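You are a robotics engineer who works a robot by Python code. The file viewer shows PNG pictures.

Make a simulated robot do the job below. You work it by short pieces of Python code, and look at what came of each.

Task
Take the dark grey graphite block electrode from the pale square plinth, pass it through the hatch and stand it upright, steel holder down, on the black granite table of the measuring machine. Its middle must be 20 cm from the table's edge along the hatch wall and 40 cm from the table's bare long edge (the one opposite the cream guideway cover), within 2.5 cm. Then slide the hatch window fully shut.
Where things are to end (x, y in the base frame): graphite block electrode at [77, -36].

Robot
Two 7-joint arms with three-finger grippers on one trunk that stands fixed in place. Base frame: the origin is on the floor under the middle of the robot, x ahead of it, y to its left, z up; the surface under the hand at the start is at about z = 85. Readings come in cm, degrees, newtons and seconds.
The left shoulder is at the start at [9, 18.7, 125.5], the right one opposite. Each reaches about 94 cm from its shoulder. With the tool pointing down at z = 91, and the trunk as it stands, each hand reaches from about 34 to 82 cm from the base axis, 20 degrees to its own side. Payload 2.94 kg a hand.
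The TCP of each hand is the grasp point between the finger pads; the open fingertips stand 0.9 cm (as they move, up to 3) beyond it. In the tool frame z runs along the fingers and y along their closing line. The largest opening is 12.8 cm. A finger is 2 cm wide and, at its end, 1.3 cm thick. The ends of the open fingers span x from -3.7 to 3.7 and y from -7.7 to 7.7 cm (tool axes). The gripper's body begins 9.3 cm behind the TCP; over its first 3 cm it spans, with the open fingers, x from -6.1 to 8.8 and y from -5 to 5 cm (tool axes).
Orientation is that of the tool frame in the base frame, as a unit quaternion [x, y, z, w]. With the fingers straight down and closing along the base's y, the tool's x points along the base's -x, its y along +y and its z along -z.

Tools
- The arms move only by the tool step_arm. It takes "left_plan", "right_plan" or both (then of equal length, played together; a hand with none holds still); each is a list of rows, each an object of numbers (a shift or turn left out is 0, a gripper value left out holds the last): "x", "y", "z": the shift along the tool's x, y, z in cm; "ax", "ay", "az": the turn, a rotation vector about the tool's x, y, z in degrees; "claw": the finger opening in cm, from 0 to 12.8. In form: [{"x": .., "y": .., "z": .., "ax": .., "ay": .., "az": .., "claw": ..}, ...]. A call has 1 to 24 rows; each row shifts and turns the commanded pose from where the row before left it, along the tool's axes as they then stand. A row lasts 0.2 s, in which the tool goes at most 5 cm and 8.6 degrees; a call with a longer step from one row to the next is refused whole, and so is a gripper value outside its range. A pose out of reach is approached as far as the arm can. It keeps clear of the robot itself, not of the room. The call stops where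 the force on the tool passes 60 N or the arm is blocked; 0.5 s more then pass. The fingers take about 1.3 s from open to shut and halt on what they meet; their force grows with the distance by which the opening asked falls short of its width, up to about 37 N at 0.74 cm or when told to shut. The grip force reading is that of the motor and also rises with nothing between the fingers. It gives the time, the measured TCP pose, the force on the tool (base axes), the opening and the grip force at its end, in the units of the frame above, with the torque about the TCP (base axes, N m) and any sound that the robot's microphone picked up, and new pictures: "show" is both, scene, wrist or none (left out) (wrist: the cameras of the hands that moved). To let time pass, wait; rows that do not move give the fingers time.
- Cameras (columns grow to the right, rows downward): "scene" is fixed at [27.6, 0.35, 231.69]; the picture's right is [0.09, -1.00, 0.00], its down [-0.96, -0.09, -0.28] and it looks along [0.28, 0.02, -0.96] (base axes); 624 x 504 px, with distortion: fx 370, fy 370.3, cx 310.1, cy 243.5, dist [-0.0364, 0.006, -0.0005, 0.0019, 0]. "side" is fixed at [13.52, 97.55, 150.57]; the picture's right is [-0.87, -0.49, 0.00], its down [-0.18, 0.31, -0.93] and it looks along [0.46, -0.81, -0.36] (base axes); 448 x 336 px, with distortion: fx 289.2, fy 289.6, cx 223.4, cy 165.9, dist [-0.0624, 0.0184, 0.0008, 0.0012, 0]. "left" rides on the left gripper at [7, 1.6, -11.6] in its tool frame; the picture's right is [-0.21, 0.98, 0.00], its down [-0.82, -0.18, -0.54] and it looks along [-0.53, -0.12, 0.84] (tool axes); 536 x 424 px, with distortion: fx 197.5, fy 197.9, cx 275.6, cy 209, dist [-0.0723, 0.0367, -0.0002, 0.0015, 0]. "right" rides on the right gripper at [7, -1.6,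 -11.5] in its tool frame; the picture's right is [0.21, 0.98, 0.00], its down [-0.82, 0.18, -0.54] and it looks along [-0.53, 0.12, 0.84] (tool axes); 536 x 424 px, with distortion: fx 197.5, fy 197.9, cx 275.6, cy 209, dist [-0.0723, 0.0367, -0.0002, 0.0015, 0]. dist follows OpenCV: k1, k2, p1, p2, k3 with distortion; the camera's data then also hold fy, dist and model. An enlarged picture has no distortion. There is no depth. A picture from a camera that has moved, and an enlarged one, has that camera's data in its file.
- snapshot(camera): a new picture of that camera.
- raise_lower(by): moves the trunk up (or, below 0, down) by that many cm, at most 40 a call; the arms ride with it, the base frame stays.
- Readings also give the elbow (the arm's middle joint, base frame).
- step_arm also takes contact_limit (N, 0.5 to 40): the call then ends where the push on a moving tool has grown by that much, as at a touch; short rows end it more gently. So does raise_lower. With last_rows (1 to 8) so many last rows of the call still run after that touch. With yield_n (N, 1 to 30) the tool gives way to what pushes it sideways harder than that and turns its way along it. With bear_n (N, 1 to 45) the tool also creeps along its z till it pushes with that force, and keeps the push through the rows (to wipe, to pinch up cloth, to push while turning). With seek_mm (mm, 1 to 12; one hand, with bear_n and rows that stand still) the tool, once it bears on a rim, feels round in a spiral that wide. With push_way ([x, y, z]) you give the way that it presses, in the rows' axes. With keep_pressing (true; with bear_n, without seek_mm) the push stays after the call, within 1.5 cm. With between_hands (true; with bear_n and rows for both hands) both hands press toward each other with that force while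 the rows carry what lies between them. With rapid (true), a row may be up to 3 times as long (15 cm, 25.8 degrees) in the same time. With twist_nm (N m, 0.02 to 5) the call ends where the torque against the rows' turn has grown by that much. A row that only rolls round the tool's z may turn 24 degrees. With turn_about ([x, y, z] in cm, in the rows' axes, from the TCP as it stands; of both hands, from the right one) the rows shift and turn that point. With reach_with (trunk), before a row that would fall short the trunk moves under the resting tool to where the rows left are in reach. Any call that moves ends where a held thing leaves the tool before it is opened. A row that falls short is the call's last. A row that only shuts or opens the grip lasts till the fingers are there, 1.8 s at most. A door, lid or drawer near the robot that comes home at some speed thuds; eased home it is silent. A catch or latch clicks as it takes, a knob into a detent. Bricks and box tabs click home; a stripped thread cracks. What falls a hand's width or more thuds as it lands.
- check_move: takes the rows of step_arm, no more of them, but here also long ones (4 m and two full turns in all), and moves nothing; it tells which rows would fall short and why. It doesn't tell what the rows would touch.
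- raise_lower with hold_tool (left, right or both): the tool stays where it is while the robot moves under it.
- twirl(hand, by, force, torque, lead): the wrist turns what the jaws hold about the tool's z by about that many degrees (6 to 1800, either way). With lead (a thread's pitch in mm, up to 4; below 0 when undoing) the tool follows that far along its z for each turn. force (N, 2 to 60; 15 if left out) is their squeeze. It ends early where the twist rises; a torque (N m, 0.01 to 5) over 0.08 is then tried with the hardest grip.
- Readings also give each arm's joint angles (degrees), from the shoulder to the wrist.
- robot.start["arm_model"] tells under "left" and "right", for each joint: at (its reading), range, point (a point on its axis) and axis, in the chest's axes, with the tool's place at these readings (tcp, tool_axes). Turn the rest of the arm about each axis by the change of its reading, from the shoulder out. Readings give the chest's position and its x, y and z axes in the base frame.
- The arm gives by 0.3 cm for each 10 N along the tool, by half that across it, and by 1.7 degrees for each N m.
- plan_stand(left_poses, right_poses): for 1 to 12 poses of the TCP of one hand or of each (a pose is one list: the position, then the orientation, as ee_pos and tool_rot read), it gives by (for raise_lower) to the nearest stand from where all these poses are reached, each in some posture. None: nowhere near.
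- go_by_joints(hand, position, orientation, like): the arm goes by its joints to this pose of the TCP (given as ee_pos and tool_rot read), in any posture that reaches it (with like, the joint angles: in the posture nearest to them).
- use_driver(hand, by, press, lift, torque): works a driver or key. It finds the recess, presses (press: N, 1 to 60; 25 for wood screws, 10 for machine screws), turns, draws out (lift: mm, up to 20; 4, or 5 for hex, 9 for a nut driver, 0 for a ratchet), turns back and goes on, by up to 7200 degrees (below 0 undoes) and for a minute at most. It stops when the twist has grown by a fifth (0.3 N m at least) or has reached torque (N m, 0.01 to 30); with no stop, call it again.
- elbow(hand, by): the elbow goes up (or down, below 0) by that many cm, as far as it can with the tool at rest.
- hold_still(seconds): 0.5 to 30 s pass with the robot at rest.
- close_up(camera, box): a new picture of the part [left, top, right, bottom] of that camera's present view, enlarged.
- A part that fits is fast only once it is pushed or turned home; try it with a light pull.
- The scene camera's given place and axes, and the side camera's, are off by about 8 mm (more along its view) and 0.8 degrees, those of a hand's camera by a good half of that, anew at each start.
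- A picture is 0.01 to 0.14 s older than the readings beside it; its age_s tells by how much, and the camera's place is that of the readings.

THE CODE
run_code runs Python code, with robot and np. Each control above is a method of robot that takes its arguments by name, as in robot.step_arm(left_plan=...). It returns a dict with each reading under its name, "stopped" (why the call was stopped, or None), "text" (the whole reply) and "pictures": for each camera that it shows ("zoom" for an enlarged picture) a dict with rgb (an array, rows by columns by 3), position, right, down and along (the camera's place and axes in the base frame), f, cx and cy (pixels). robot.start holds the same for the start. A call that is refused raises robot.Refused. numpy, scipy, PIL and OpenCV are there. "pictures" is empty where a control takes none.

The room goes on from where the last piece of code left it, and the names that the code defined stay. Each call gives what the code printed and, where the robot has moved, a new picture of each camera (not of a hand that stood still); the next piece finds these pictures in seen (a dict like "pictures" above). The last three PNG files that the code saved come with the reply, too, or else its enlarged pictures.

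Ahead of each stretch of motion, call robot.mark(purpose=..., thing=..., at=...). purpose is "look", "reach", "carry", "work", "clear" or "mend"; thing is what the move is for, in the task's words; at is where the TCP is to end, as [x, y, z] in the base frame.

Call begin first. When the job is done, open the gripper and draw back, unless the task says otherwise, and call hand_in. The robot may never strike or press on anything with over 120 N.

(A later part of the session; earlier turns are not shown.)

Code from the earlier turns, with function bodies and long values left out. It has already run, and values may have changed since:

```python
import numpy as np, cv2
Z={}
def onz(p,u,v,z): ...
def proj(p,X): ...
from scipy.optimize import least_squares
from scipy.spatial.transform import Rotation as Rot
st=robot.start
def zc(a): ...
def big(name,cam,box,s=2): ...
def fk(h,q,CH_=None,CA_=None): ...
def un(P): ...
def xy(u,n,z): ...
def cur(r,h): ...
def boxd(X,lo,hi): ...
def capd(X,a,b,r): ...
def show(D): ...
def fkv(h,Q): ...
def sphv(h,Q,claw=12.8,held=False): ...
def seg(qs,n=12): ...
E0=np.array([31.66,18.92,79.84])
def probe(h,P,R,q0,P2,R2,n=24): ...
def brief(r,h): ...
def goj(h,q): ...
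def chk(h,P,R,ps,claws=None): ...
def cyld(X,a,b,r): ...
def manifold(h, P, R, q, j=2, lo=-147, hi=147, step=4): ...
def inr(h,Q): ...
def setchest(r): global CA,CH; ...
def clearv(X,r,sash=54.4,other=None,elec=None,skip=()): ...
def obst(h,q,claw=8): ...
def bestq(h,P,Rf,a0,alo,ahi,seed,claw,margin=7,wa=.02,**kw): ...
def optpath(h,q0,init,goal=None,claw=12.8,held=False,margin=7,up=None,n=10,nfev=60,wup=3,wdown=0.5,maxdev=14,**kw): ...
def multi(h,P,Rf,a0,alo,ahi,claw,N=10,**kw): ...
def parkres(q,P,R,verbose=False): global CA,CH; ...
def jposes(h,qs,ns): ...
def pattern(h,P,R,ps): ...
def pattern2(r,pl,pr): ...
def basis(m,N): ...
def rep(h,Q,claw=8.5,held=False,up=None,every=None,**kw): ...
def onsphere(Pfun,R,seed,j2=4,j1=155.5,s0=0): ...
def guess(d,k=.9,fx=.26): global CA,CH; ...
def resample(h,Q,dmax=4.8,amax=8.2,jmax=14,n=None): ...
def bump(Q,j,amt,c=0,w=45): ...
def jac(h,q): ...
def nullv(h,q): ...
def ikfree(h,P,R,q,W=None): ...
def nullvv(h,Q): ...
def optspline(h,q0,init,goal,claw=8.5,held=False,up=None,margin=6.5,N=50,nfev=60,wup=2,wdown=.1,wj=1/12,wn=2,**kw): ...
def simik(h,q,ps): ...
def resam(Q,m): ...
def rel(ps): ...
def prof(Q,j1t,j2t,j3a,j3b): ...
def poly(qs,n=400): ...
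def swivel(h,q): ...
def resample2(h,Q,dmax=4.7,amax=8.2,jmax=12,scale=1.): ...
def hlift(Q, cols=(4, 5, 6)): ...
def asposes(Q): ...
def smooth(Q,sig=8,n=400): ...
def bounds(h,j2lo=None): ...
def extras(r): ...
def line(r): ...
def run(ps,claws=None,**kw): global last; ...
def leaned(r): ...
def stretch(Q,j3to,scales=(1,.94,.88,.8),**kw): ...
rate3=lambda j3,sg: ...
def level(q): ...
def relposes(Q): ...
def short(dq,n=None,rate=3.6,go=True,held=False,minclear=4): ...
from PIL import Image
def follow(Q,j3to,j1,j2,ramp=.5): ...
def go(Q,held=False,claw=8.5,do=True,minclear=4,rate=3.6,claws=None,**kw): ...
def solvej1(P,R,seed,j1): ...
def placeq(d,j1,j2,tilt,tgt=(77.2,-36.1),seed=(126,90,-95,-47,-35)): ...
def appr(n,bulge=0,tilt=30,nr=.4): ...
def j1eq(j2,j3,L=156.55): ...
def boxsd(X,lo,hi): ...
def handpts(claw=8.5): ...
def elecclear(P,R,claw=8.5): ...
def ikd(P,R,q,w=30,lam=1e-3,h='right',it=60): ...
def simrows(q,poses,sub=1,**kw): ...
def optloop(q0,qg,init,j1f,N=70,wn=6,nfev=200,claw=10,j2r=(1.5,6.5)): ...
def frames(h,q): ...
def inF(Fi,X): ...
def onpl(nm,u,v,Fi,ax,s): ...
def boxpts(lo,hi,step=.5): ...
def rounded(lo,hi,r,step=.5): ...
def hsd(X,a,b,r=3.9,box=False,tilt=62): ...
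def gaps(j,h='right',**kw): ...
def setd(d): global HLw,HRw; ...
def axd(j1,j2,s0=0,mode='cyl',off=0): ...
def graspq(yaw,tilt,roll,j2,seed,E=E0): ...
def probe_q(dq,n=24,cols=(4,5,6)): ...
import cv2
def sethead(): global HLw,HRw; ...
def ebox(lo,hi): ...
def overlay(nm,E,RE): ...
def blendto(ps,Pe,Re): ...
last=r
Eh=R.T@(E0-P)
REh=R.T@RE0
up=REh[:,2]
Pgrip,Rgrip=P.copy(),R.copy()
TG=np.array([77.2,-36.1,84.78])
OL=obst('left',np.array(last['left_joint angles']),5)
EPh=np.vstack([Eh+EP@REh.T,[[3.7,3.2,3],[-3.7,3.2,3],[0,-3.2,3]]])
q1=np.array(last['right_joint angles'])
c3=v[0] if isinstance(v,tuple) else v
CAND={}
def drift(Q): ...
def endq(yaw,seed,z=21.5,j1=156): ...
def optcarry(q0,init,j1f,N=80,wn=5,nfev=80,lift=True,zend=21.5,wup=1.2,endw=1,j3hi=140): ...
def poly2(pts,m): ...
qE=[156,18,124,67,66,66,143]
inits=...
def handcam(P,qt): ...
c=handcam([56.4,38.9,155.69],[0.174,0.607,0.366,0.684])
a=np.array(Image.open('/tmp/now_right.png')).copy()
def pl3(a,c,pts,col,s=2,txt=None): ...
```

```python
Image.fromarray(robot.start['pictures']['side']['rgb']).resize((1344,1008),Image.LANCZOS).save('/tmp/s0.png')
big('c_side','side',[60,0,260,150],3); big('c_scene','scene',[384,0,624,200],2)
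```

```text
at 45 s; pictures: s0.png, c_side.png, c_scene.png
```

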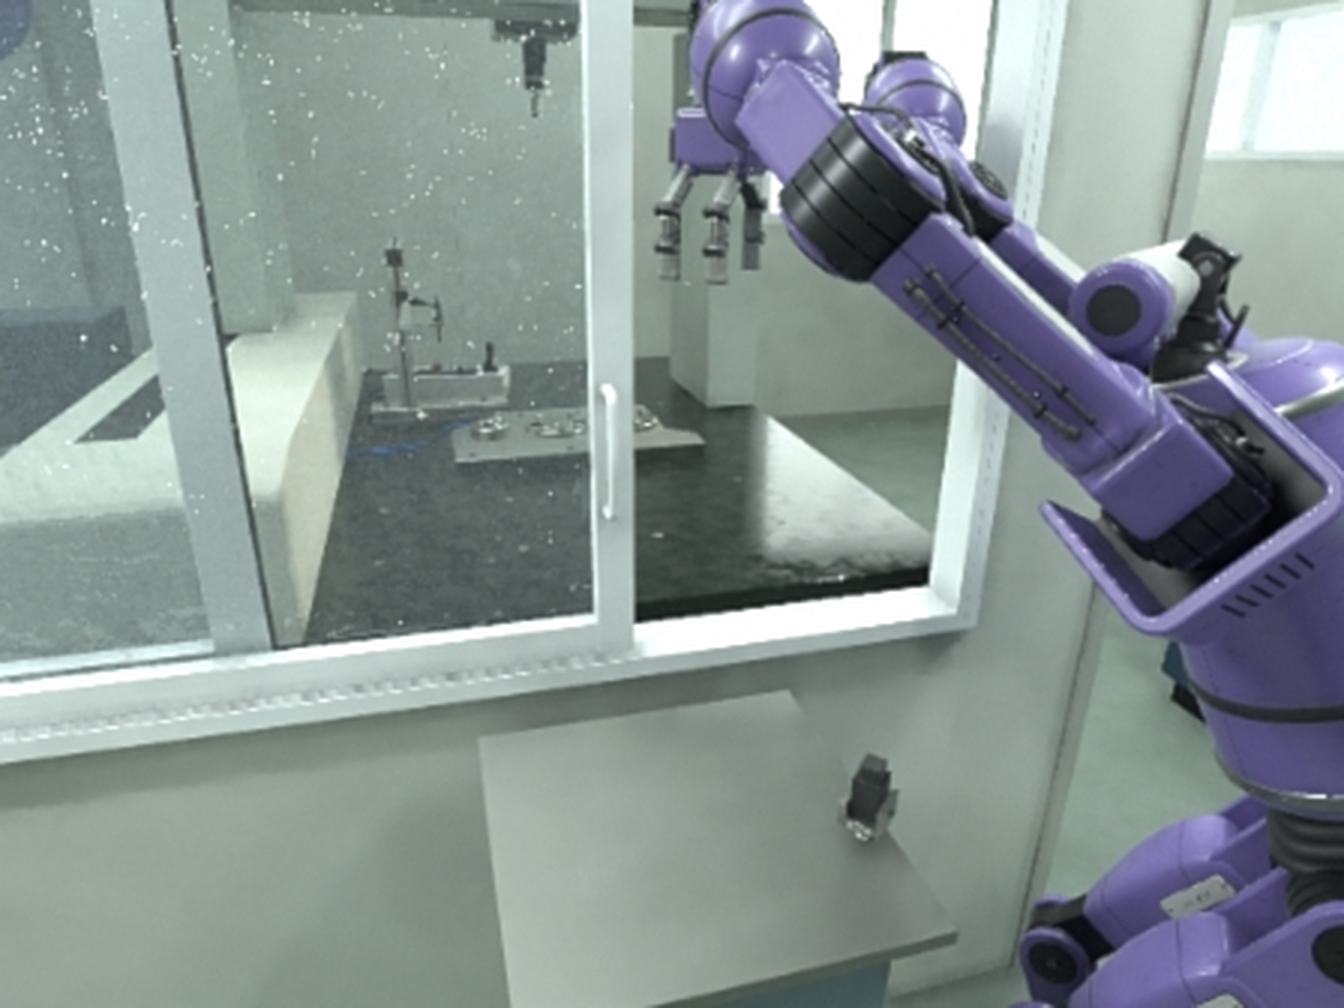

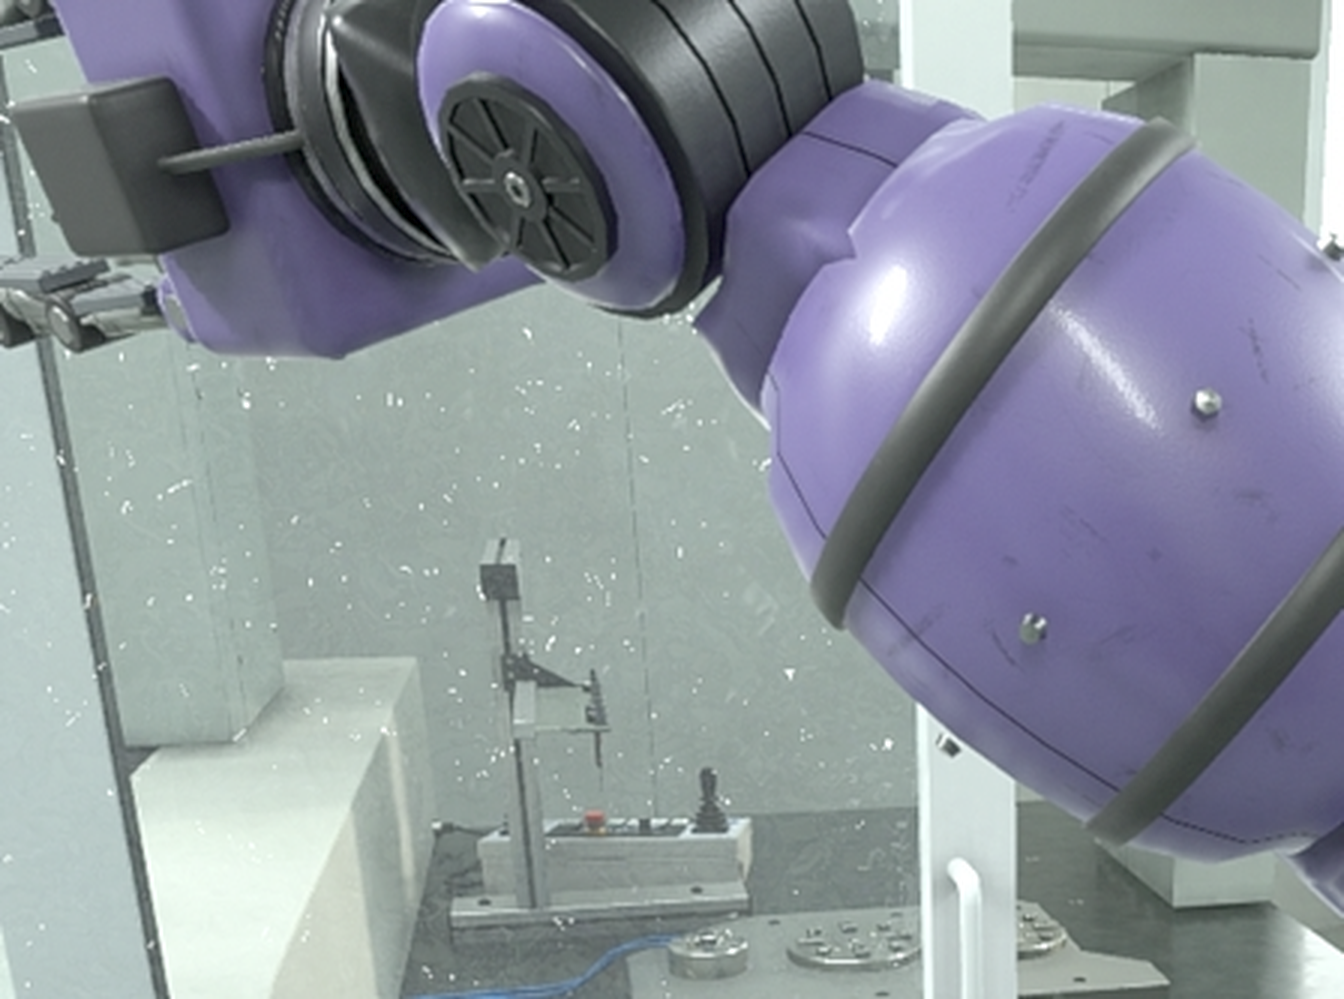

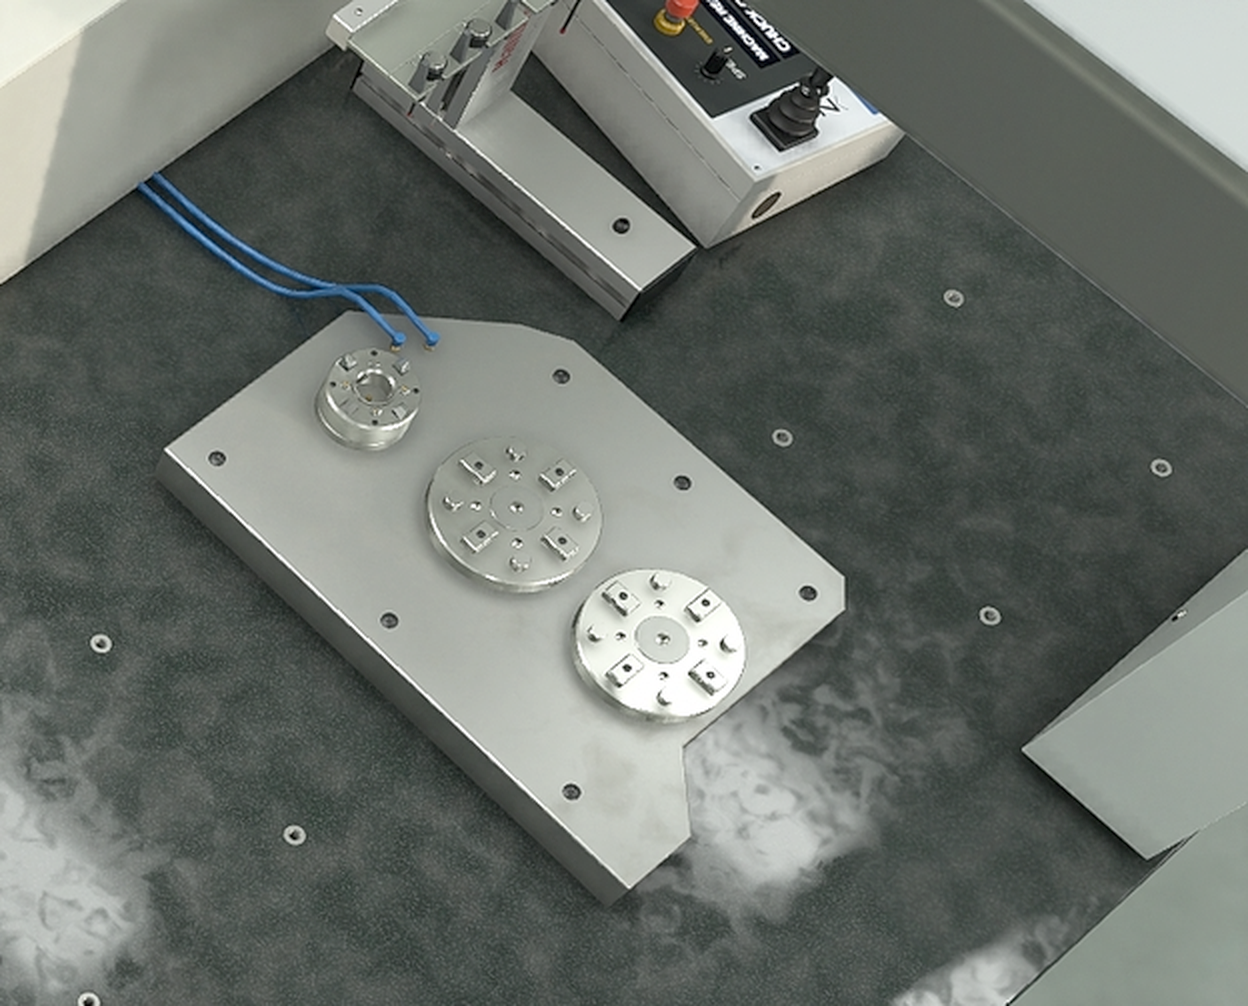

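```python
print('bridge foot',un(onz(zc('c_scene'),1024,748,84.8)),'plate corner',un(onz(zc('c_scene'),610,905,84.8)))
def simlower(q,d0,d1,dz=0,n=None):
    guess(d0); P,R,_=fkv('right',q); P,R=P[0],R[0]; out=[]; n=n or 8
    for t in np.linspace(0,1,n+1)[1:]:
        d=d0+(d1-d0)*t; guess(d); q=ikd(P-[0,0,d-d0+dz*t],R,q); out.append(np.r_[d,q])
    setchest(last); return np.array(out)
for yaw in (-30,-10,10):
    for z in (21.5,33,45):
        qq,c=endq(yaw,[156,15,135,80,-95,-47,-35],z); a=simlower(qq,3,4)[-1,1:]-qq; b=simlower(qq,3,3,1)[-1,1:]-qq
        print(yaw,z,qq.round(0),'per cm trunk',a[:3].round(2),'per cm hand down',b[:3].round(2))
    for d in (16,22):
        guess(d); qq,c=endq(yaw,[156,15,135,80,-95,-47,-35],0,155.5+.38*(d-3)); a=simlower(qq,d,d+1)[-1,1:]-qq; b=simlower(qq,d,d,1)[-1,1:]-qq
        print('   d',d,qq.round(0),'per cm trunk',a[:3].round(2),'per cm hand down',b[:3].round(2))
setchest(last)
```

```text
bridge foot [  4.65 166.99  84.8 ] plate corner [ 17.88 126.76  84.8 ]
-30 21.5 [ 156.   18.  145.   78. -129.  -39.  -13.] per cm trunk [ 1.28  0.04 -0.2 ] per cm hand down [-0.56  0.06  0.69]
-30 33 [ 156.   14.  127.   69. -122.  -59.  -13.] per cm trunk [ 1.19 -0.11 -0.29] per cm hand down [-0.35 -0.35  0.57]
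-30 45 [ 156.   20.  114.   49. -120.  -78.   -6.] per cm trunk [ 1.21 -0.24 -0.32] per cm hand down [-0.18 -1.    0.41]
   d 16 [ 160.   11.  136.   90. -103.  -38.  -32.] per cm trunk [ 1.15 -0.02 -0.23] per cm hand down [-0.65  0.16  0.77]
   d 22 [163.   4. 118.  92. -96. -55. -33.] per cm trunk [ 0.99 -0.12 -0.36] per cm hand down [-0.62 -0.11  0.65]
-10 21.5 [ 156.   22.  144.   80. -114.  -44.  -46.] per cm trunk [ 1.27  0.03 -0.27] per cm hand down [-0.55  0.13  0.76]
-10 33 [ 156.   17.  126.   71. -110.  -64.  -40.] per cm trunk [ 1.17 -0.1  -0.34] per cm hand down [-0.37 -0.31  0.58]
-10 45 [ 156.   23.  113.   51. -109.  -81.  -30.] per cm trunk [ 1.19 -0.21 -0.36] per cm hand down [-0.23 -0.94  0.41]
   d 16 [160.  16. 135.  91. -91. -46. -63.] per cm trunk [ 1.11 -0.05 -0.34] per cm hand down [-0.73  0.13  0.7 ]
   d 22 [163.   9. 117.  93. -87. -62. -60.] per cm trunk [ 0.97 -0.11 -0.42] per cm hand down [-0.66 -0.09  0.64]
10 21.5 [ 156.   30.  147.   76. -114.  -51.  -68.] per cm trunk [ 1.32  0.04 -0.34] per cm hand down [-0.6   0.14  0.7 ]
10 33 [ 156.   24.  128.   67. -108.  -70.  -61.] per cm trunk [ 1.22 -0.1  -0.38] per cm hand down [-0.37 -0.29  0.54]
10 45 [ 156.   30.  117.   45. -106.  -86.  -48.] per cm trunk [ 1.28 -0.24 -0.39] per cm hand down [-0.13 -1.01  0.33]
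   d 16 [160.  23. 136.  87. -92. -54. -85.] per cm trunk [ 1.15 -0.04 -0.39] per cm hand down [-0.77  0.14  0.69]
   d 22 [163.  15. 118.  89. -86. -71. -81.] per cm trunk [ 0.99 -0.11 -0.44] per cm hand down [-0.68 -0.06  0.64]
at 45 s; pictures: none, as the robot has not moved
```

```python
_clearv=clearv
def clearv(X,r,**kw):
    D=_clearv(X,r,**kw)
    if 'lintel' in D: D['lintel']=boxd(un(X),[-200,42.1,206],[200,51,300])-r-7
    return D
def remain(Q,q,m):
    i=int(np.argmin(np.abs(Q[:,2:]-q[2:]).sum(1))); return poly2(np.vstack([q,Q[min(i+15,len(Q)-2):]]),m)
def chunk(Q,nrows,dmax=4.3,amax=7.6,jmax=11,ease=(.45,.8),stop=(.85,.55)):
    P,R,_=fkv('right',Q); a=np.degrees(np.linalg.norm((Rot.from_matrix(R[:-1]).inv()*Rot.from_matrix(R[1:])).as_rotvec(),axis=1))
    s=np.r_[0,np.cumsum(np.maximum.reduce([np.linalg.norm(np.diff(P,axis=0),axis=1)/dmax,a/amax,np.abs(np.diff(Q,axis=0)).max(1)/jmax]))]
    def W(n): return np.r_[ease,np.ones(max(0,n-len(ease)-len(stop))),stop]
    n=nrows
    while n>4 and W(n-1).sum()>=s[-1]: n-=1
    w=np.cumsum(W(n)); w*=min(1,s[-1]/w[-1])
    return np.stack([np.interp(w,s,Q[:,j]) for j in range(7)],1)
def showrows(Qn,q,held=True,claw=5):
    S_=simrows(q,asposes(Qn)); X,r_,P_,R_=sphv('right',Qn,claw,held); D=clearv(X,r_,other=OL,skip=('head',)); D['lintel']+=7
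    for i in range(len(Qn)): print(i+1,S_[i].round(1),P_[i].round(1),'low %.1f'%((P_[i,2]+R_[i,2]@EPh.T).min()),'gap',gaps(S_[i]),{k:round(float(v[i].min()),1) for k,v in D.items() if v[i].min()<7.2})
setchest(last); sethead(); q1=np.array(last['right_joint angles'])
Q,c=optcarry(q1,remain(CAND['loop'],q1,17),lambda s:np.interp(s,[0,2.5,36,70],[155.1,155.7,157.2,156.6]),N=110,zend=22,j3hi=141,nfev=100); QC=Q
print(c); rep('right',Q,5,True,up,every=60,other=OL)
Qn=chunk(Q,12,ease=(.2,.4,.7)); showrows(Qn,q1); ps=relposes(Qn); print(pattern2(last,None,ps))
```

```text
158.6204299889585
len 293.0 turn 613 {'jamb': (8.2, 2), 'lintel': (-2.0, 19), 'sash': (6.2, 19), 'plinth': (-1.6, 19), 'head': (5.8, 1), 'other': (6.7, 19)}
    [ 155.    5. -137.  128.  -14.  -28.  145.] [32. 18. 85.] [ 0.03  0.5  -0.86] tilt 0 {'plinth': -1.6}
    [ 157.    5. -120.  108.   10.  -92.  133.] [ 52.  33. 117.] [0.81 0.54 0.22] tilt 74 {'other': 7.1}
    [ 157.    2.  -76.   65.   60. -103.  117.] [ 53.  34. 132.] [ 0.89 -0.1  -0.45] tilt 36 {'head': 6.5}
    [ 157.    2.  -51.   59.   86. -101.   85.] [ 38.  39. 135.] [ 0.37  0.27 -0.89] tilt 13 {}
    [157.   3. -33.  50.  97. -93.  31.] [ 33.  41. 146.] [-0.04  0.62 -0.78] tilt 18 {'other': 6.8}
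    [157.   3. -22.  54.  95. -74.  -0.] [ 27.  44. 158.] [-0.18  0.89 -0.42] tilt 35 {'other': 7.0}
    [157.   2. -19.  52.  57. -15.  -2.] [ 31.  41. 183.] [-0.02  0.78  0.62] tilt 101 {}
    [156.   2.  24.  50.  12. -16.   0.] [ 48.  14. 197.] [0.3  0.34 0.89] tilt 123 {}
    [157.   3.  82.  52. -50.  -6.   9.] [ 75. -19. 182.] [ 0.7  -0.3   0.65] tilt 109 {}
    [157.   5. 134.  71. -81.   3. -20.] [ 88. -32. 139.] [ 0.84 -0.55 -0.04] tilt 61 {}
    [ 156.   19.  142.   80. -114.  -44.  -41.] [ 76. -36. 112.] [ 0.49 -0.13 -0.86] tilt 0 {}
1 [ 155.2    5.5 -136.7  127.9  -14.6  -29.3  145. ] [31.9 18.2 85.3] low 80.1 gap [0.79 1.18 0.48] {'plinth': -1.3}
2 [ 155.3    5.5 -136.8  128.4  -15.2  -32.3  144.1] [32.4 18.8 85.9] low 80.7 gap [0.8  1.16 0.45] {'plinth': -0.6}
3 [ 155.5    5.7 -136.9  129.   -16.2  -37.6  142.7] [33.2 19.9 87.1] low 81.9 gap [0.82 1.12 0.4 ] {'plinth': 0.8}
4 [ 155.8    5.8 -136.9  129.5  -16.9  -45.   141. ] [34.6 21.5 89.2] low 83.9 gap [0.85 1.05 0.32] {'plinth': 3.0}
5 [ 156.1    5.9 -136.6  129.5  -16.8  -52.2  139.5] [36.2 23.2 91.5] low 86.1 gap [0.88 0.98 0.25] {'plinth': 5.6}
6 [ 156.3    5.9 -135.9  129.   -15.7  -58.9  138.4] [38.  24.8 94.1] low 88.6 gap [0.91 0.92 0.18] {}
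7 [ 156.6    5.9 -135.   127.8  -13.8  -64.9  137.5] [40.  26.4 96.8] low 91.3 gap [0.93 0.87 0.13] {}
8 [ 156.8    5.9 -133.6  126.   -11.3  -70.4  136.8] [42.1 27.8 99.7] low 94.3 gap [0.95 0.83 0.09] {}
9 [ 156.9    5.8 -132.   123.7   -8.2  -75.2  136.3] [ 44.2  29.1 102.7] low 97.5 gap [0.97 0.79 0.07] {}
10 [ 157.1    5.7 -130.   120.9   -4.7  -79.5  135.8] [ 46.2  30.3 105.9] low 100.9 gap [0.98 0.77 0.07] {}
11 [ 157.1    5.5 -128.1  118.2   -1.5  -82.8  135.4] [ 47.9  31.2 108.6] low 103.9 gap [0.99 0.75 0.08] {}
12 [ 157.2    5.5 -126.8  116.3    0.7  -84.8  135.1] [ 48.9  31.6 110.4] low 105.9 gap [1.   0.74 0.1 ] {}
r:............
at 45 s; pictures: scene, side
```

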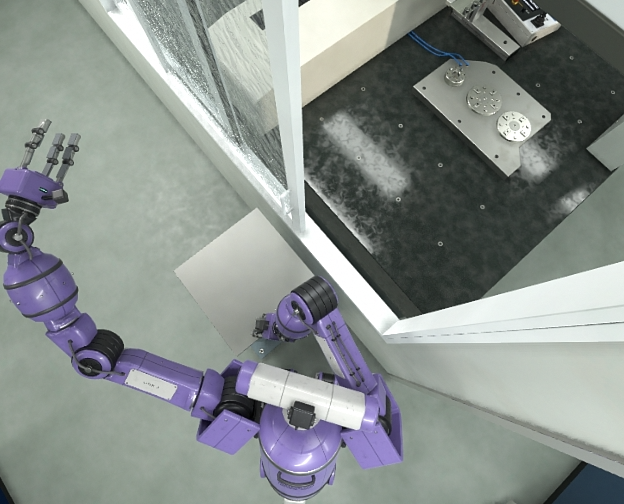

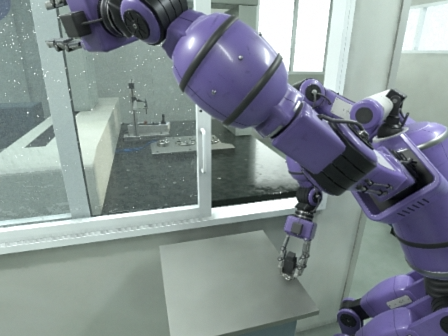

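```python
def rowlift(q,Qn,j1s=None,j2s=None,sub=8):
    Qn=Qn.copy()
    if j1s is not None: Qn[:,0]=j1s
    if j2s is not None: Qn[:,1]=j2s
    A=np.vstack([q,Qn]); t=np.arange(len(Qn)*sub+1)/sub
    return hlift(np.stack([np.interp(t,np.arange(len(A)),A[:,j]) for j in range(7)],1))[sub::sub]
LOG=[]
def doit(Qn,ps=None,**kw):
    q=np.array(last['right_joint angles']); ps=ps or relposes(Qn); s=pattern2(last,None,ps); print(s)
    if 'x' in s: return None
    r=run(ps,**kw); LOG.append((q,Qn,np.array(r['right_joint angles']),r['stopped'],r['chest position'])); sethead(); print('gaps',gaps(np.array(r['right_joint angles'])),'grip',r['right_finger_force']); return r
Qn=rowlift(q1,chunk(QC,12,ease=(.3,.55,.8)),np.interp(np.arange(1,13),[0,1,2,12],[155.1,155.6,155.85,157.2])); showrows(Qn,q1)
robot.mark(purpose='carry',thing='graphite block electrode',at=[76.4,-35.9,89.9])
r=doit(Qn)
big('g_right','right',[190,130,390,290],2); P,R=cur(last,'right'); overlay('g_right',P+R@Eh,R@REh)
```

```text
1 [ 155.6    5.5 -136.7  128.1  -14.7  -30.   144.7] [32.2 18.4 85.6] low 80.5 gap [0.83 1.09 0.37] {'plinth': -0.9}
2 [ 155.9    5.6 -136.8  128.6  -15.5  -34.2  143.5] [32.9 19.3 86.6] low 81.4 gap [0.86 1.03 0.3 ] {'plinth': 0.1}
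3 [ 156.     5.7 -136.9  129.2  -16.5  -40.2  142. ] [33.9 20.5 88. ] low 82.8 gap [0.87 1.   0.26] {'plinth': 1.7}
4 [ 156.2    5.9 -136.8  129.6  -16.9  -47.6  140.4] [35.2 22.2 90.1] low 84.8 gap [0.89 0.96 0.22] {'plinth': 4.1}
5 [ 156.3    5.9 -136.4  129.4  -16.5  -54.6  139.1] [36.9 23.8 92.5] low 87.0 gap [0.91 0.92 0.18] {'plinth': 6.7}
6 [ 156.5    5.9 -135.6  128.6  -15.1  -61.1  138.1] [38.7 25.4 95.1] low 89.6 gap [0.92 0.89 0.15] {}
7 [ 156.7    5.9 -134.5  127.2  -13.   -67.   137.3] [40.7 26.9 97.9] low 92.4 gap [0.94 0.85 0.12] {}
8 [ 156.8    5.8 -133.1  125.2  -10.2  -72.2  136.7] [ 42.8  28.3 100.8] low 95.4 gap [0.96 0.82 0.09] {}
9 [ 157.     5.7 -131.3  122.8   -7.   -76.8  136.2] [ 44.9  29.6 103.8] low 98.7 gap [0.97 0.79 0.08] {}
10 [ 157.1    5.6 -129.3  119.8   -3.4  -81.   135.7] [ 46.9  30.7 107. ] low 102.2 gap [0.99 0.76 0.07] {}
11 [ 157.3    5.5 -127.3  117.    -0.1  -84.1  135.2] [ 48.5  31.5 109.8] low 105.3 gap [1.   0.72 0.07] {}
12 [ 157.4    5.4 -125.9  115.1    2.1  -86.1  134.9] [ 49.5  31.9 111.7] low 107.4 gap [1.02 0.69 0.06] {}
r:............
t 45.7 [32.12, 18.43, 85.4] [155.4, 5.4, -136.5, 127.7, -13.9, -29.1, 144.2] F [0.7, -0.9, -6.0] w 5.07 | stop: stopped in row 3 (left hand): the arm was blocked (arm near the robot' {"right joints allow a turn about the tool's z of": [0.0, -10.0], 'stops so far': 15}
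gaps [0.81 1.13 0.42] grip 37.2
at 46 s; pictures: scene, right, side, g_right.png
```

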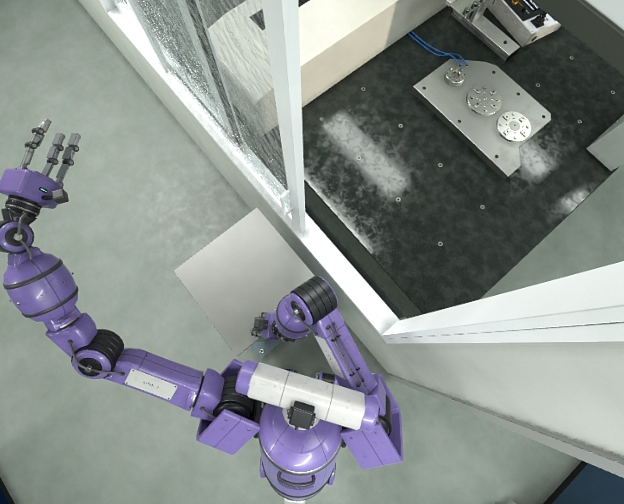

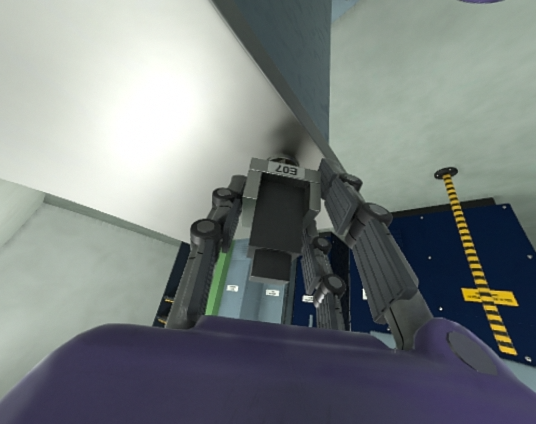

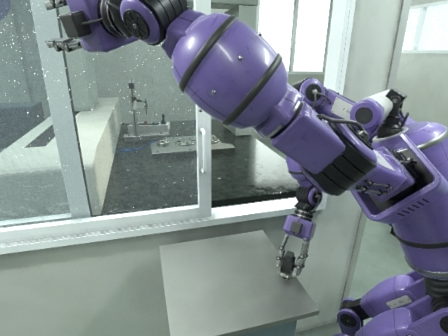

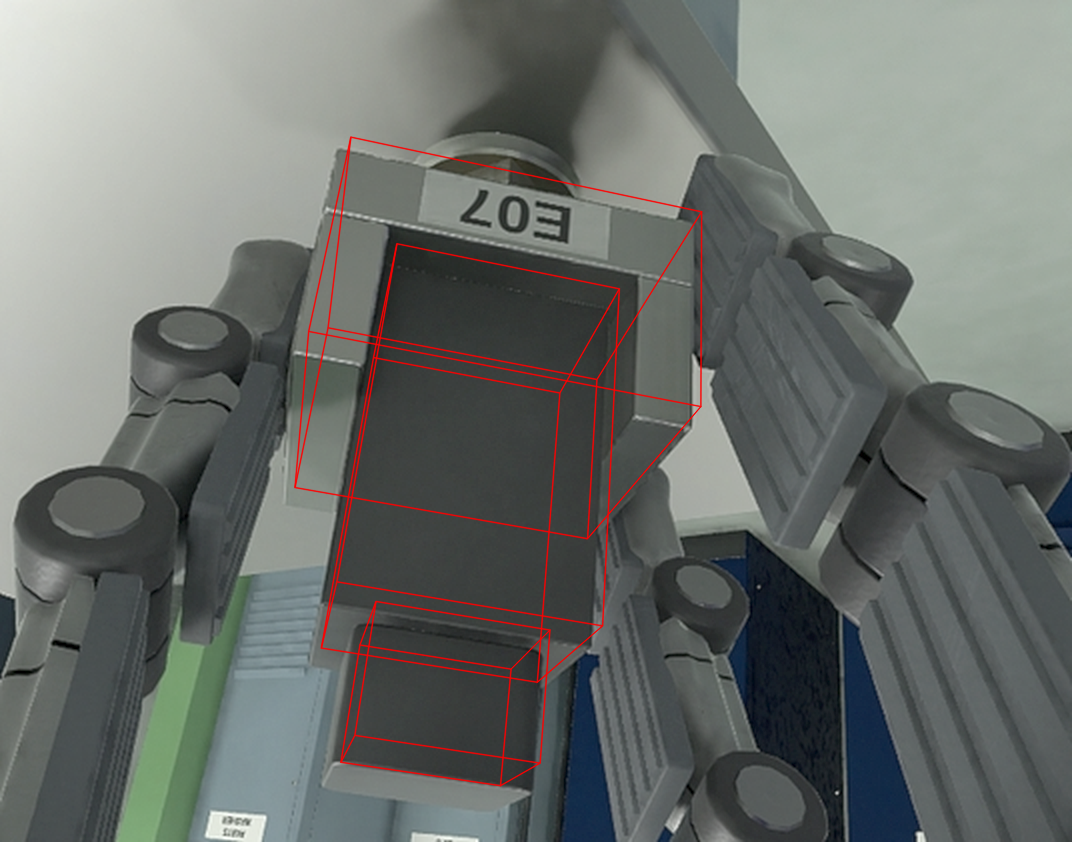

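```python
print(last['text'])
Pl,Rl=cur(last,'left')
print(robot.check_move(left_plan=[{'x':0}]*3)['text'])
ql=np.array(last['left_joint angles'])
def hl(h,Q,cols=(4,5,6)):
    out=[Q[0].copy()]; m=np.zeros(7); m[list(cols)]=1
    for d in np.diff(Q,axis=0):
        n=nullvv(h,(out[-1]+d/2)[None])[0]; w=n*m; out.append(out[-1]+d-w*(n@d)/(n@w))
    return np.array(out)
print(nullvv('left',ql[None]).round(2))
```

```text
t: 45.7
left_ee_pos: [65.91, 62.57, 155.88]
left_tool_rot: [0.542, -0.449, 0.595, -0.387]
left_contact_force: [0.3, -0.3, -0.4]
left_ft_torque: [0.0, 0.01, -0.01]
left_width: 4.49
left_finger_force: 0.1
left_joint angles: [159.4, 103.0, -94.4, 51.4, -53.3, 47.0, -105.9]
left_elbow: [18.97, 51.33, 135.38]
right_ee_pos: [32.12, 18.43, 85.4]
right_tool_rot: [-0.667, 0.695, 0.176, 0.204]
right_contact_force: [0.7, -0.9, -6.0]
right_ft_torque: [-0.03, 0.03, -0.02]
right_width: 5.07
right_finger_force: 37.2
right_joint angles: [155.4, 5.4, -136.5, 127.7, -13.9, -29.1, 144.2]
right_elbow: [37.16, -0.43, 138.34]
right joints allow a turn about the tool's z of: [0.0, -10.0]
trunk travel left (down, up): [-41.2, 13.5]
chest position: [5.47, -0.01, 120.27]
chest axes: [[0.8831, -0.0001, -0.4692], [0.0, 1.0, -0.0001], [0.4692, 0.0001, 0.8831]]
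stops so far: 15
stopped in row 3 (left hand): the arm was blocked (arm near the robot's body); the commanded pose is now the measured one
every row is in reach
[[ 0.62 -0.01 -0.76 -0.    0.18 -0.07 -0.07]]
at 46 s; pictures: scene, side
```

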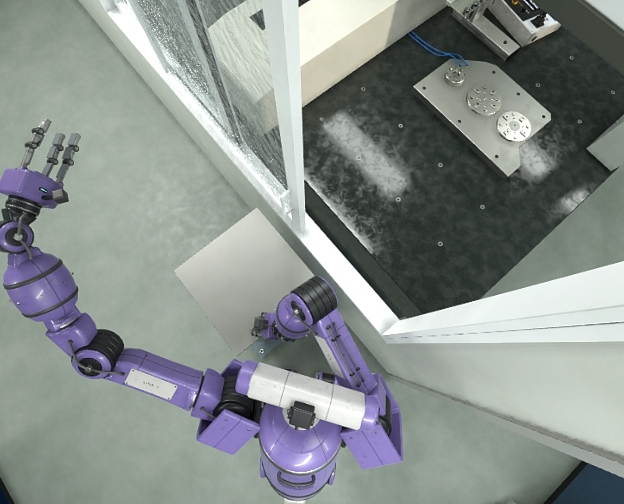

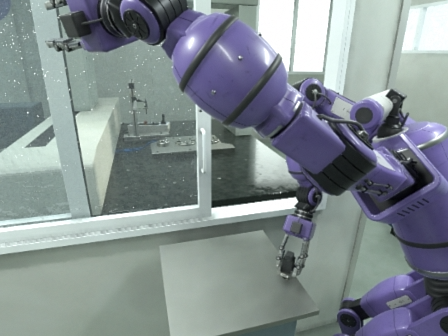

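```python
robot.mark(purpose='mend',thing='graphite block electrode',at=[float(v) for v in last['left_ee_pos']])
r=robot.elbow(hand='left',by=0.5); last=r; setchest(r); sethead(); line(r); print(r['left_joint angles'],r['left_elbow'],r['chest position'])
OL=obst('left',np.array(last['left_joint angles']),5)
```

```text
t 46.2 [32.15, 18.39, 85.37] [155.3, 5.4, -136.6, 127.7, -14.0, -29.1, 144.1] F [0.0, 0.3, -4.9] w 5.07 | stop: None {'stops so far': 15}
[159.4, 103.0, -94.4, 51.4, -53.3, 47.0, -105.9] [18.97, 51.33, 135.38] [5.46, -0.01, 120.27]
at 46 s; pictures: scene, side
```

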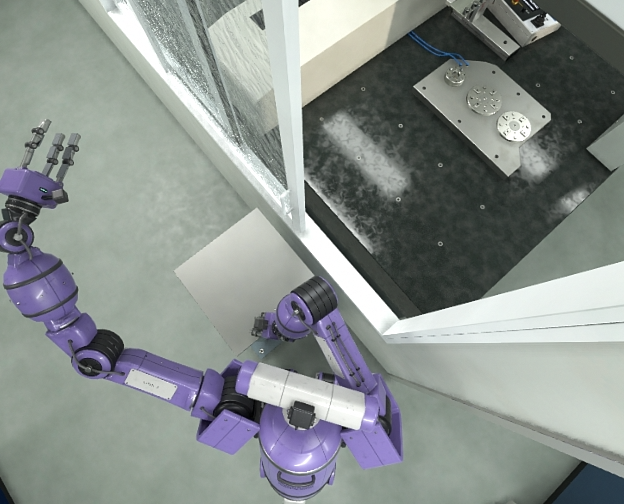

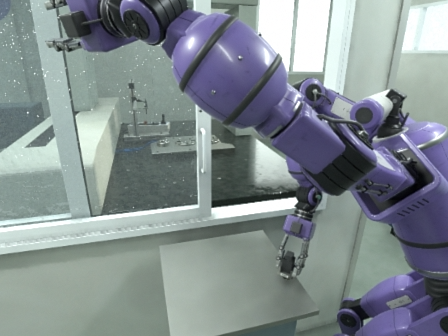

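```python
ql=np.array(last['left_joint angles']); q=ql.copy()
for i in range(9):
    print(q.round(1),fk('left',q)[2][3].round(2)); q=q+2*nullv('left',q)
print(r['text'][-250:])
```

```text
[ 159.4  103.   -94.4   51.4  -53.3   47.  -105.9] [ 19.14  51.51 135.33]
[ 160.6  103.   -95.9   51.4  -52.9   46.9 -106. ] [ 19.09  51.5  135.4 ]
[ 161.9  103.   -97.4   51.4  -52.6   46.7 -106.2] [ 19.03  51.49 135.46]
[ 163.1  102.9  -99.    51.4  -52.2   46.6 -106.3] [ 18.98  51.47 135.53]
[ 164.3  102.9 -100.5   51.4  -51.9   46.4 -106.5] [ 18.93  51.46 135.6 ]
[ 165.5  102.9 -102.    51.3  -51.5   46.3 -106.6] [ 18.87  51.45 135.67]
[ 166.8  102.9 -103.5   51.3  -51.1   46.2 -106.8] [ 18.82  51.43 135.74]
[ 168.   102.8 -105.1   51.3  -50.7   46.  -107. ] [ 18.76  51.42 135.82]
[ 169.2  102.8 -106.6   51.3  -50.4   45.9 -107.1] [ 18.71  51.4  135.89]
127.7, -14.0, -29.1, 144.1]
right_elbow: [36.99, -0.31, 138.65]
trunk travel left (down, up): [-41.2, 13.5]
chest position: [5.46, -0.01, 120.27]
chest axes: [[0.8831, -0.0001, -0.4692], [0.0, 1.0, -0.0001], [0.4692, 0.0001, 0.8831]]
stops so far: 15
at 46 s; pictures: none, as the robot has not moved
```

```python
r=robot.elbow(hand='left',by=0.75); last=r; setchest(r); sethead(); line(r); print(r['left_joint angles'],r['left_elbow'],r['chest position'])
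OL=obst('left',np.array(last['left_joint angles']),5)
```

```text
t 47.1 [32.13, 18.38, 85.36] [155.1, 5.3, -136.6, 127.6, -14.0, -29.2, 144.1] F [0.3, -0.1, -6.5] w 5.07 | stop: None {'stops so far': 15}
[163.6, 103.0, -99.9, 51.5, -51.9, 46.4, -106.5] [18.63, 51.82, 135.64] [5.46, 0.04, 120.42]
at 47 s; pictures: scene, side
```

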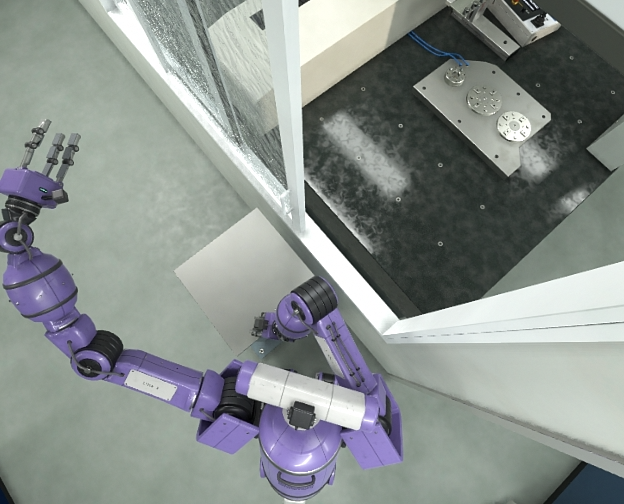

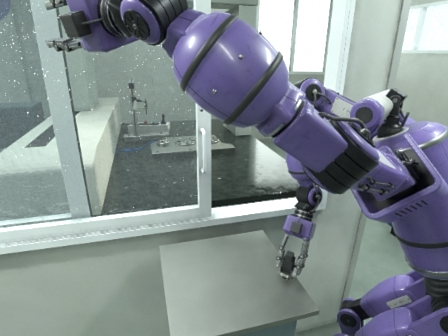

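```python
def rebase(Q,q):
    i=int(np.argmin(np.abs(Q[:,2:]-q[2:]).sum(1))); W=Q[i:].copy(); return W+(q-W[0])*np.clip(1-np.arange(len(W))/60,0,1)[:,None]
q1=np.array(last['right_joint angles'])
Qn=rowlift(q1,chunk(rebase(QC,q1),12,ease=(.4,.75)),np.interp(np.arange(1,13),[0,1,2,12],[155.1,155.6,155.85,157.2])); print(Qn[[0,1,-1]].round(1))
robot.mark(purpose='carry',thing='graphite block electrode',at=[76.4,-35.9,89.9])
r=doit(Qn); print(last['left_joint angles'])
```

```text
[[ 155.6    5.4 -136.7  128.   -14.6  -32.2  143.2]
 [ 155.8    5.6 -136.8  128.7  -15.6  -37.9  141.7]
 [ 157.2    5.4 -123.8  112.3    5.   -88.4  133.8]]
r:............
t 49.9 [49.66, 32.11, 111.5] [155.1, 7.0, -124.1, 114.8, 1.3, -86.0, 131.6] F [0.7, -0.6, -6.3] w 5.07 | stop: stopped in row 12 (right hand): the arm was blocked (arm near the robo {"right joints allow a turn about the tool's z of": [0.0, 0.0], 'stops so far': 16}
gaps [0.78 1.19 0.66] grip 37.0
[163.7, 103.1, -99.7, 51.5, -52.1, 46.5, -106.4]
at 50 s; pictures: scene, right, side
```

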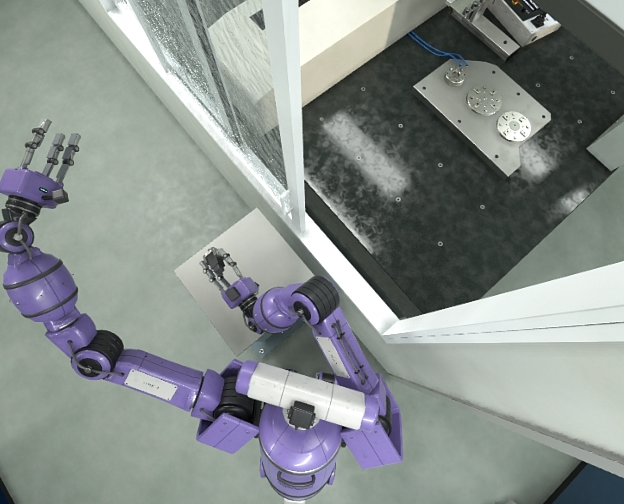

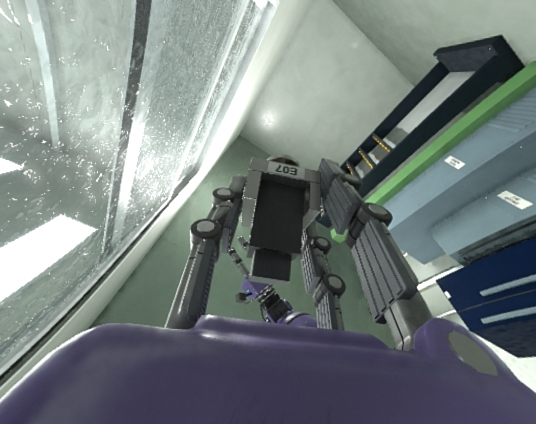

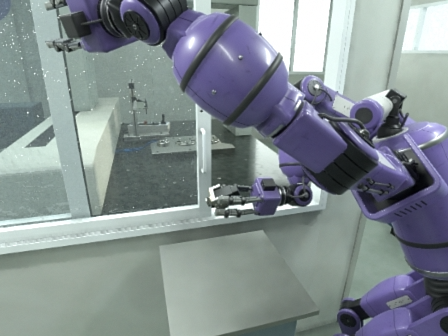

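```python
q1=np.array(last['right_joint angles'])
Q,c=optcarry(q1,remain(QC,q1,15),lambda s:np.interp(s,[0,2.5,25,60],[155.1,155.8,157.8,156.8]),N=95,zend=22,j3hi=141,nfev=80,lift=False); QC=Q
print(c); rep('right',Q,5,True,up,every=60,other=OL)
Qn=rowlift(q1,chunk(QC,13,ease=(.55,.85)),np.interp(np.arange(1,14),[0,1,2,6,13],[155.1,155.8,156.2,157.1,157.9])); showrows(Qn,q1)
```

```text
151.16070753799465
len 256.0 turn 535 {'jamb': (8.4, 2), 'lintel': (-2.0, 19), 'sash': (6.2, 19), 'head': (5.5, 1), 'other': (6.6, 19)}
    [ 155.    7. -124.  115.    1.  -86.  132.] [ 50.  32. 112.] [0.72 0.69 0.09] tilt 67 {}
    [ 158.    3.  -78.   66.   58. -103.  113.] [ 54.  34. 133.] [ 0.92 -0.1  -0.38] tilt 39 {'head': 6.3}
    [ 157.    2.  -51.   57.   85. -101.   84.] [ 39.  39. 135.] [ 0.39  0.26 -0.88] tilt 12 {}
    [157.   3. -35.  50.  95. -94.  35.] [ 34.  41. 145.] [ 0.02  0.59 -0.81] tilt 16 {'other': 7.0}
    [157.   3. -22.  52.  99. -80.   0.] [ 27.  43. 156.] [-0.24  0.82 -0.52] tilt 29 {'other': 7.0}
    [157.   2. -22.  53.  71. -31.  -9.] [ 31.  46. 175.] [-0.01  0.94  0.33] tilt 82 {}
    [157.   3.   2.  50.  35. -10. -10.] [ 37.  26. 194.] [0.07 0.51 0.86] tilt 122 {}
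    [156.   1.  42.  51. -11. -21.   3.] [ 58.   4. 195.] [0.53 0.16 0.83] tilt 118 {'lintel': -1.8, 'sash': 6.8}
    [157.   2.  94.  52. -60.  -3.  13.] [ 80. -20. 175.] [ 0.76 -0.35  0.55] tilt 104 {}
    [157.   4. 137.  72. -82.   2. -19.] [ 89. -30. 136.] [ 0.85 -0.52 -0.1 ] tilt 58 {}
    [ 156.   19.  142.   80. -114.  -44.  -40.] [ 76. -36. 112.] [ 0.49 -0.13 -0.86] tilt 0 {}
1 [ 155.8    6.4 -122.8  112.6    4.2  -87.9  130.2] [ 50.8  32.4 113.6] low 109.5 gap [0.85 1.04 0.53] {}
2 [ 156.2    5.7 -120.4  109.     8.9  -90.5  128.4] [ 52.2  32.9 116.2] low 112.3 gap [0.89 0.95 0.49] {}
3 [ 156.5    4.9 -117.1  104.2   14.6  -93.1  126.7] [ 53.5  33.2 119.1] low 115.5 gap [0.92 0.89 0.52] {'other': 7.0}
4 [ 156.8    4.3 -113.3   99.3   20.2  -95.2  125. ] [ 54.6  33.5 122. ] low 118.6 gap [0.94 0.84 0.59] {'other': 6.7}
5 [ 157.     3.8 -109.1   94.2   25.6  -97.   123.4] [ 55.4  33.5 124.7] low 121.5 gap [0.97 0.78 0.69] {'other': 6.8}
6 [ 157.3    3.5 -104.8   89.2   30.8  -98.4  121.9] [ 55.9  33.5 127. ] low 124.0 gap [1.   0.73 0.82] {'other': 7.2}
7 [ 157.4    3.2 -100.3   84.3   35.8  -99.4  120.5] [ 56.2  33.4 128.9] low 125.9 gap [1.01 0.7  1.02] {}
8 [ 157.5    3.1  -95.7   79.7   40.8 -100.3  119.1] [ 56.3  33.2 130.4] low 127.2 gap [1.03 0.68 1.24] {}
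9 [ 157.6    2.9  -91.1   75.5   45.6 -100.9  117.7] [ 56.1  33.1 131.5] low 128.0 gap [1.04 0.65 1.48] {'other': 6.8}
10 [ 157.7    2.8  -86.4   71.6   50.4 -101.5  116.1] [ 55.5  33.2 132.2] low 128.5 gap [1.05 0.63 1.26] {'other': 6.8}
11 [ 157.9    2.7  -81.8   68.3   55.2 -102.   114.4] [ 54.6  33.4 132.6] low 128.5 gap [1.06 0.6  0.97] {'other': 7.1}
12 [ 158.     2.6  -77.9   65.9   59.2 -102.3  112.7] [ 53.4  33.8 132.8] low 128.4 gap [1.08 0.58 0.73] {}
13 [ 158.1    2.6  -75.4   64.6   61.7 -102.5  111.5] [ 52.5  34.1 133. ] low 128.3 gap [1.09 0.55 0.58] {}
at 50 s; pictures: none, as the robot has not moved
```

```python
Qn=rowlift(q1,chunk(QC,13,ease=(.55,.85)),np.interp(np.arange(1,14),[0,1,2,6,13],[155.1,155.8,156.2,157.0,157.5]))
r=doit(Qn); print(Qn[-1].round(1),last['left_joint angles'],last['chest position'])
```

```text
r:.............
t 53.0 [52.19, 34.18, 132.39] [155.7, 2.3, -72.5, 65.2, 58.7, -104.3, 111.0] F [-0.4, -0.1, -5.5] w 5.07 | stop: None {"right joints allow a turn about the tool's z of": [20.0, -10.0], 'stops so far': 16}
gaps [0.84 1.07 1.13] grip 36.8
[ 157.5    2.5  -75.1   64.6   61.6 -102.6  111.5] [163.6, 103.0, -99.7, 51.3, -51.9, 46.5, -106.5] [5.55, 0.04, 120.31]
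at 53 s; pictures: scene, right, side
```

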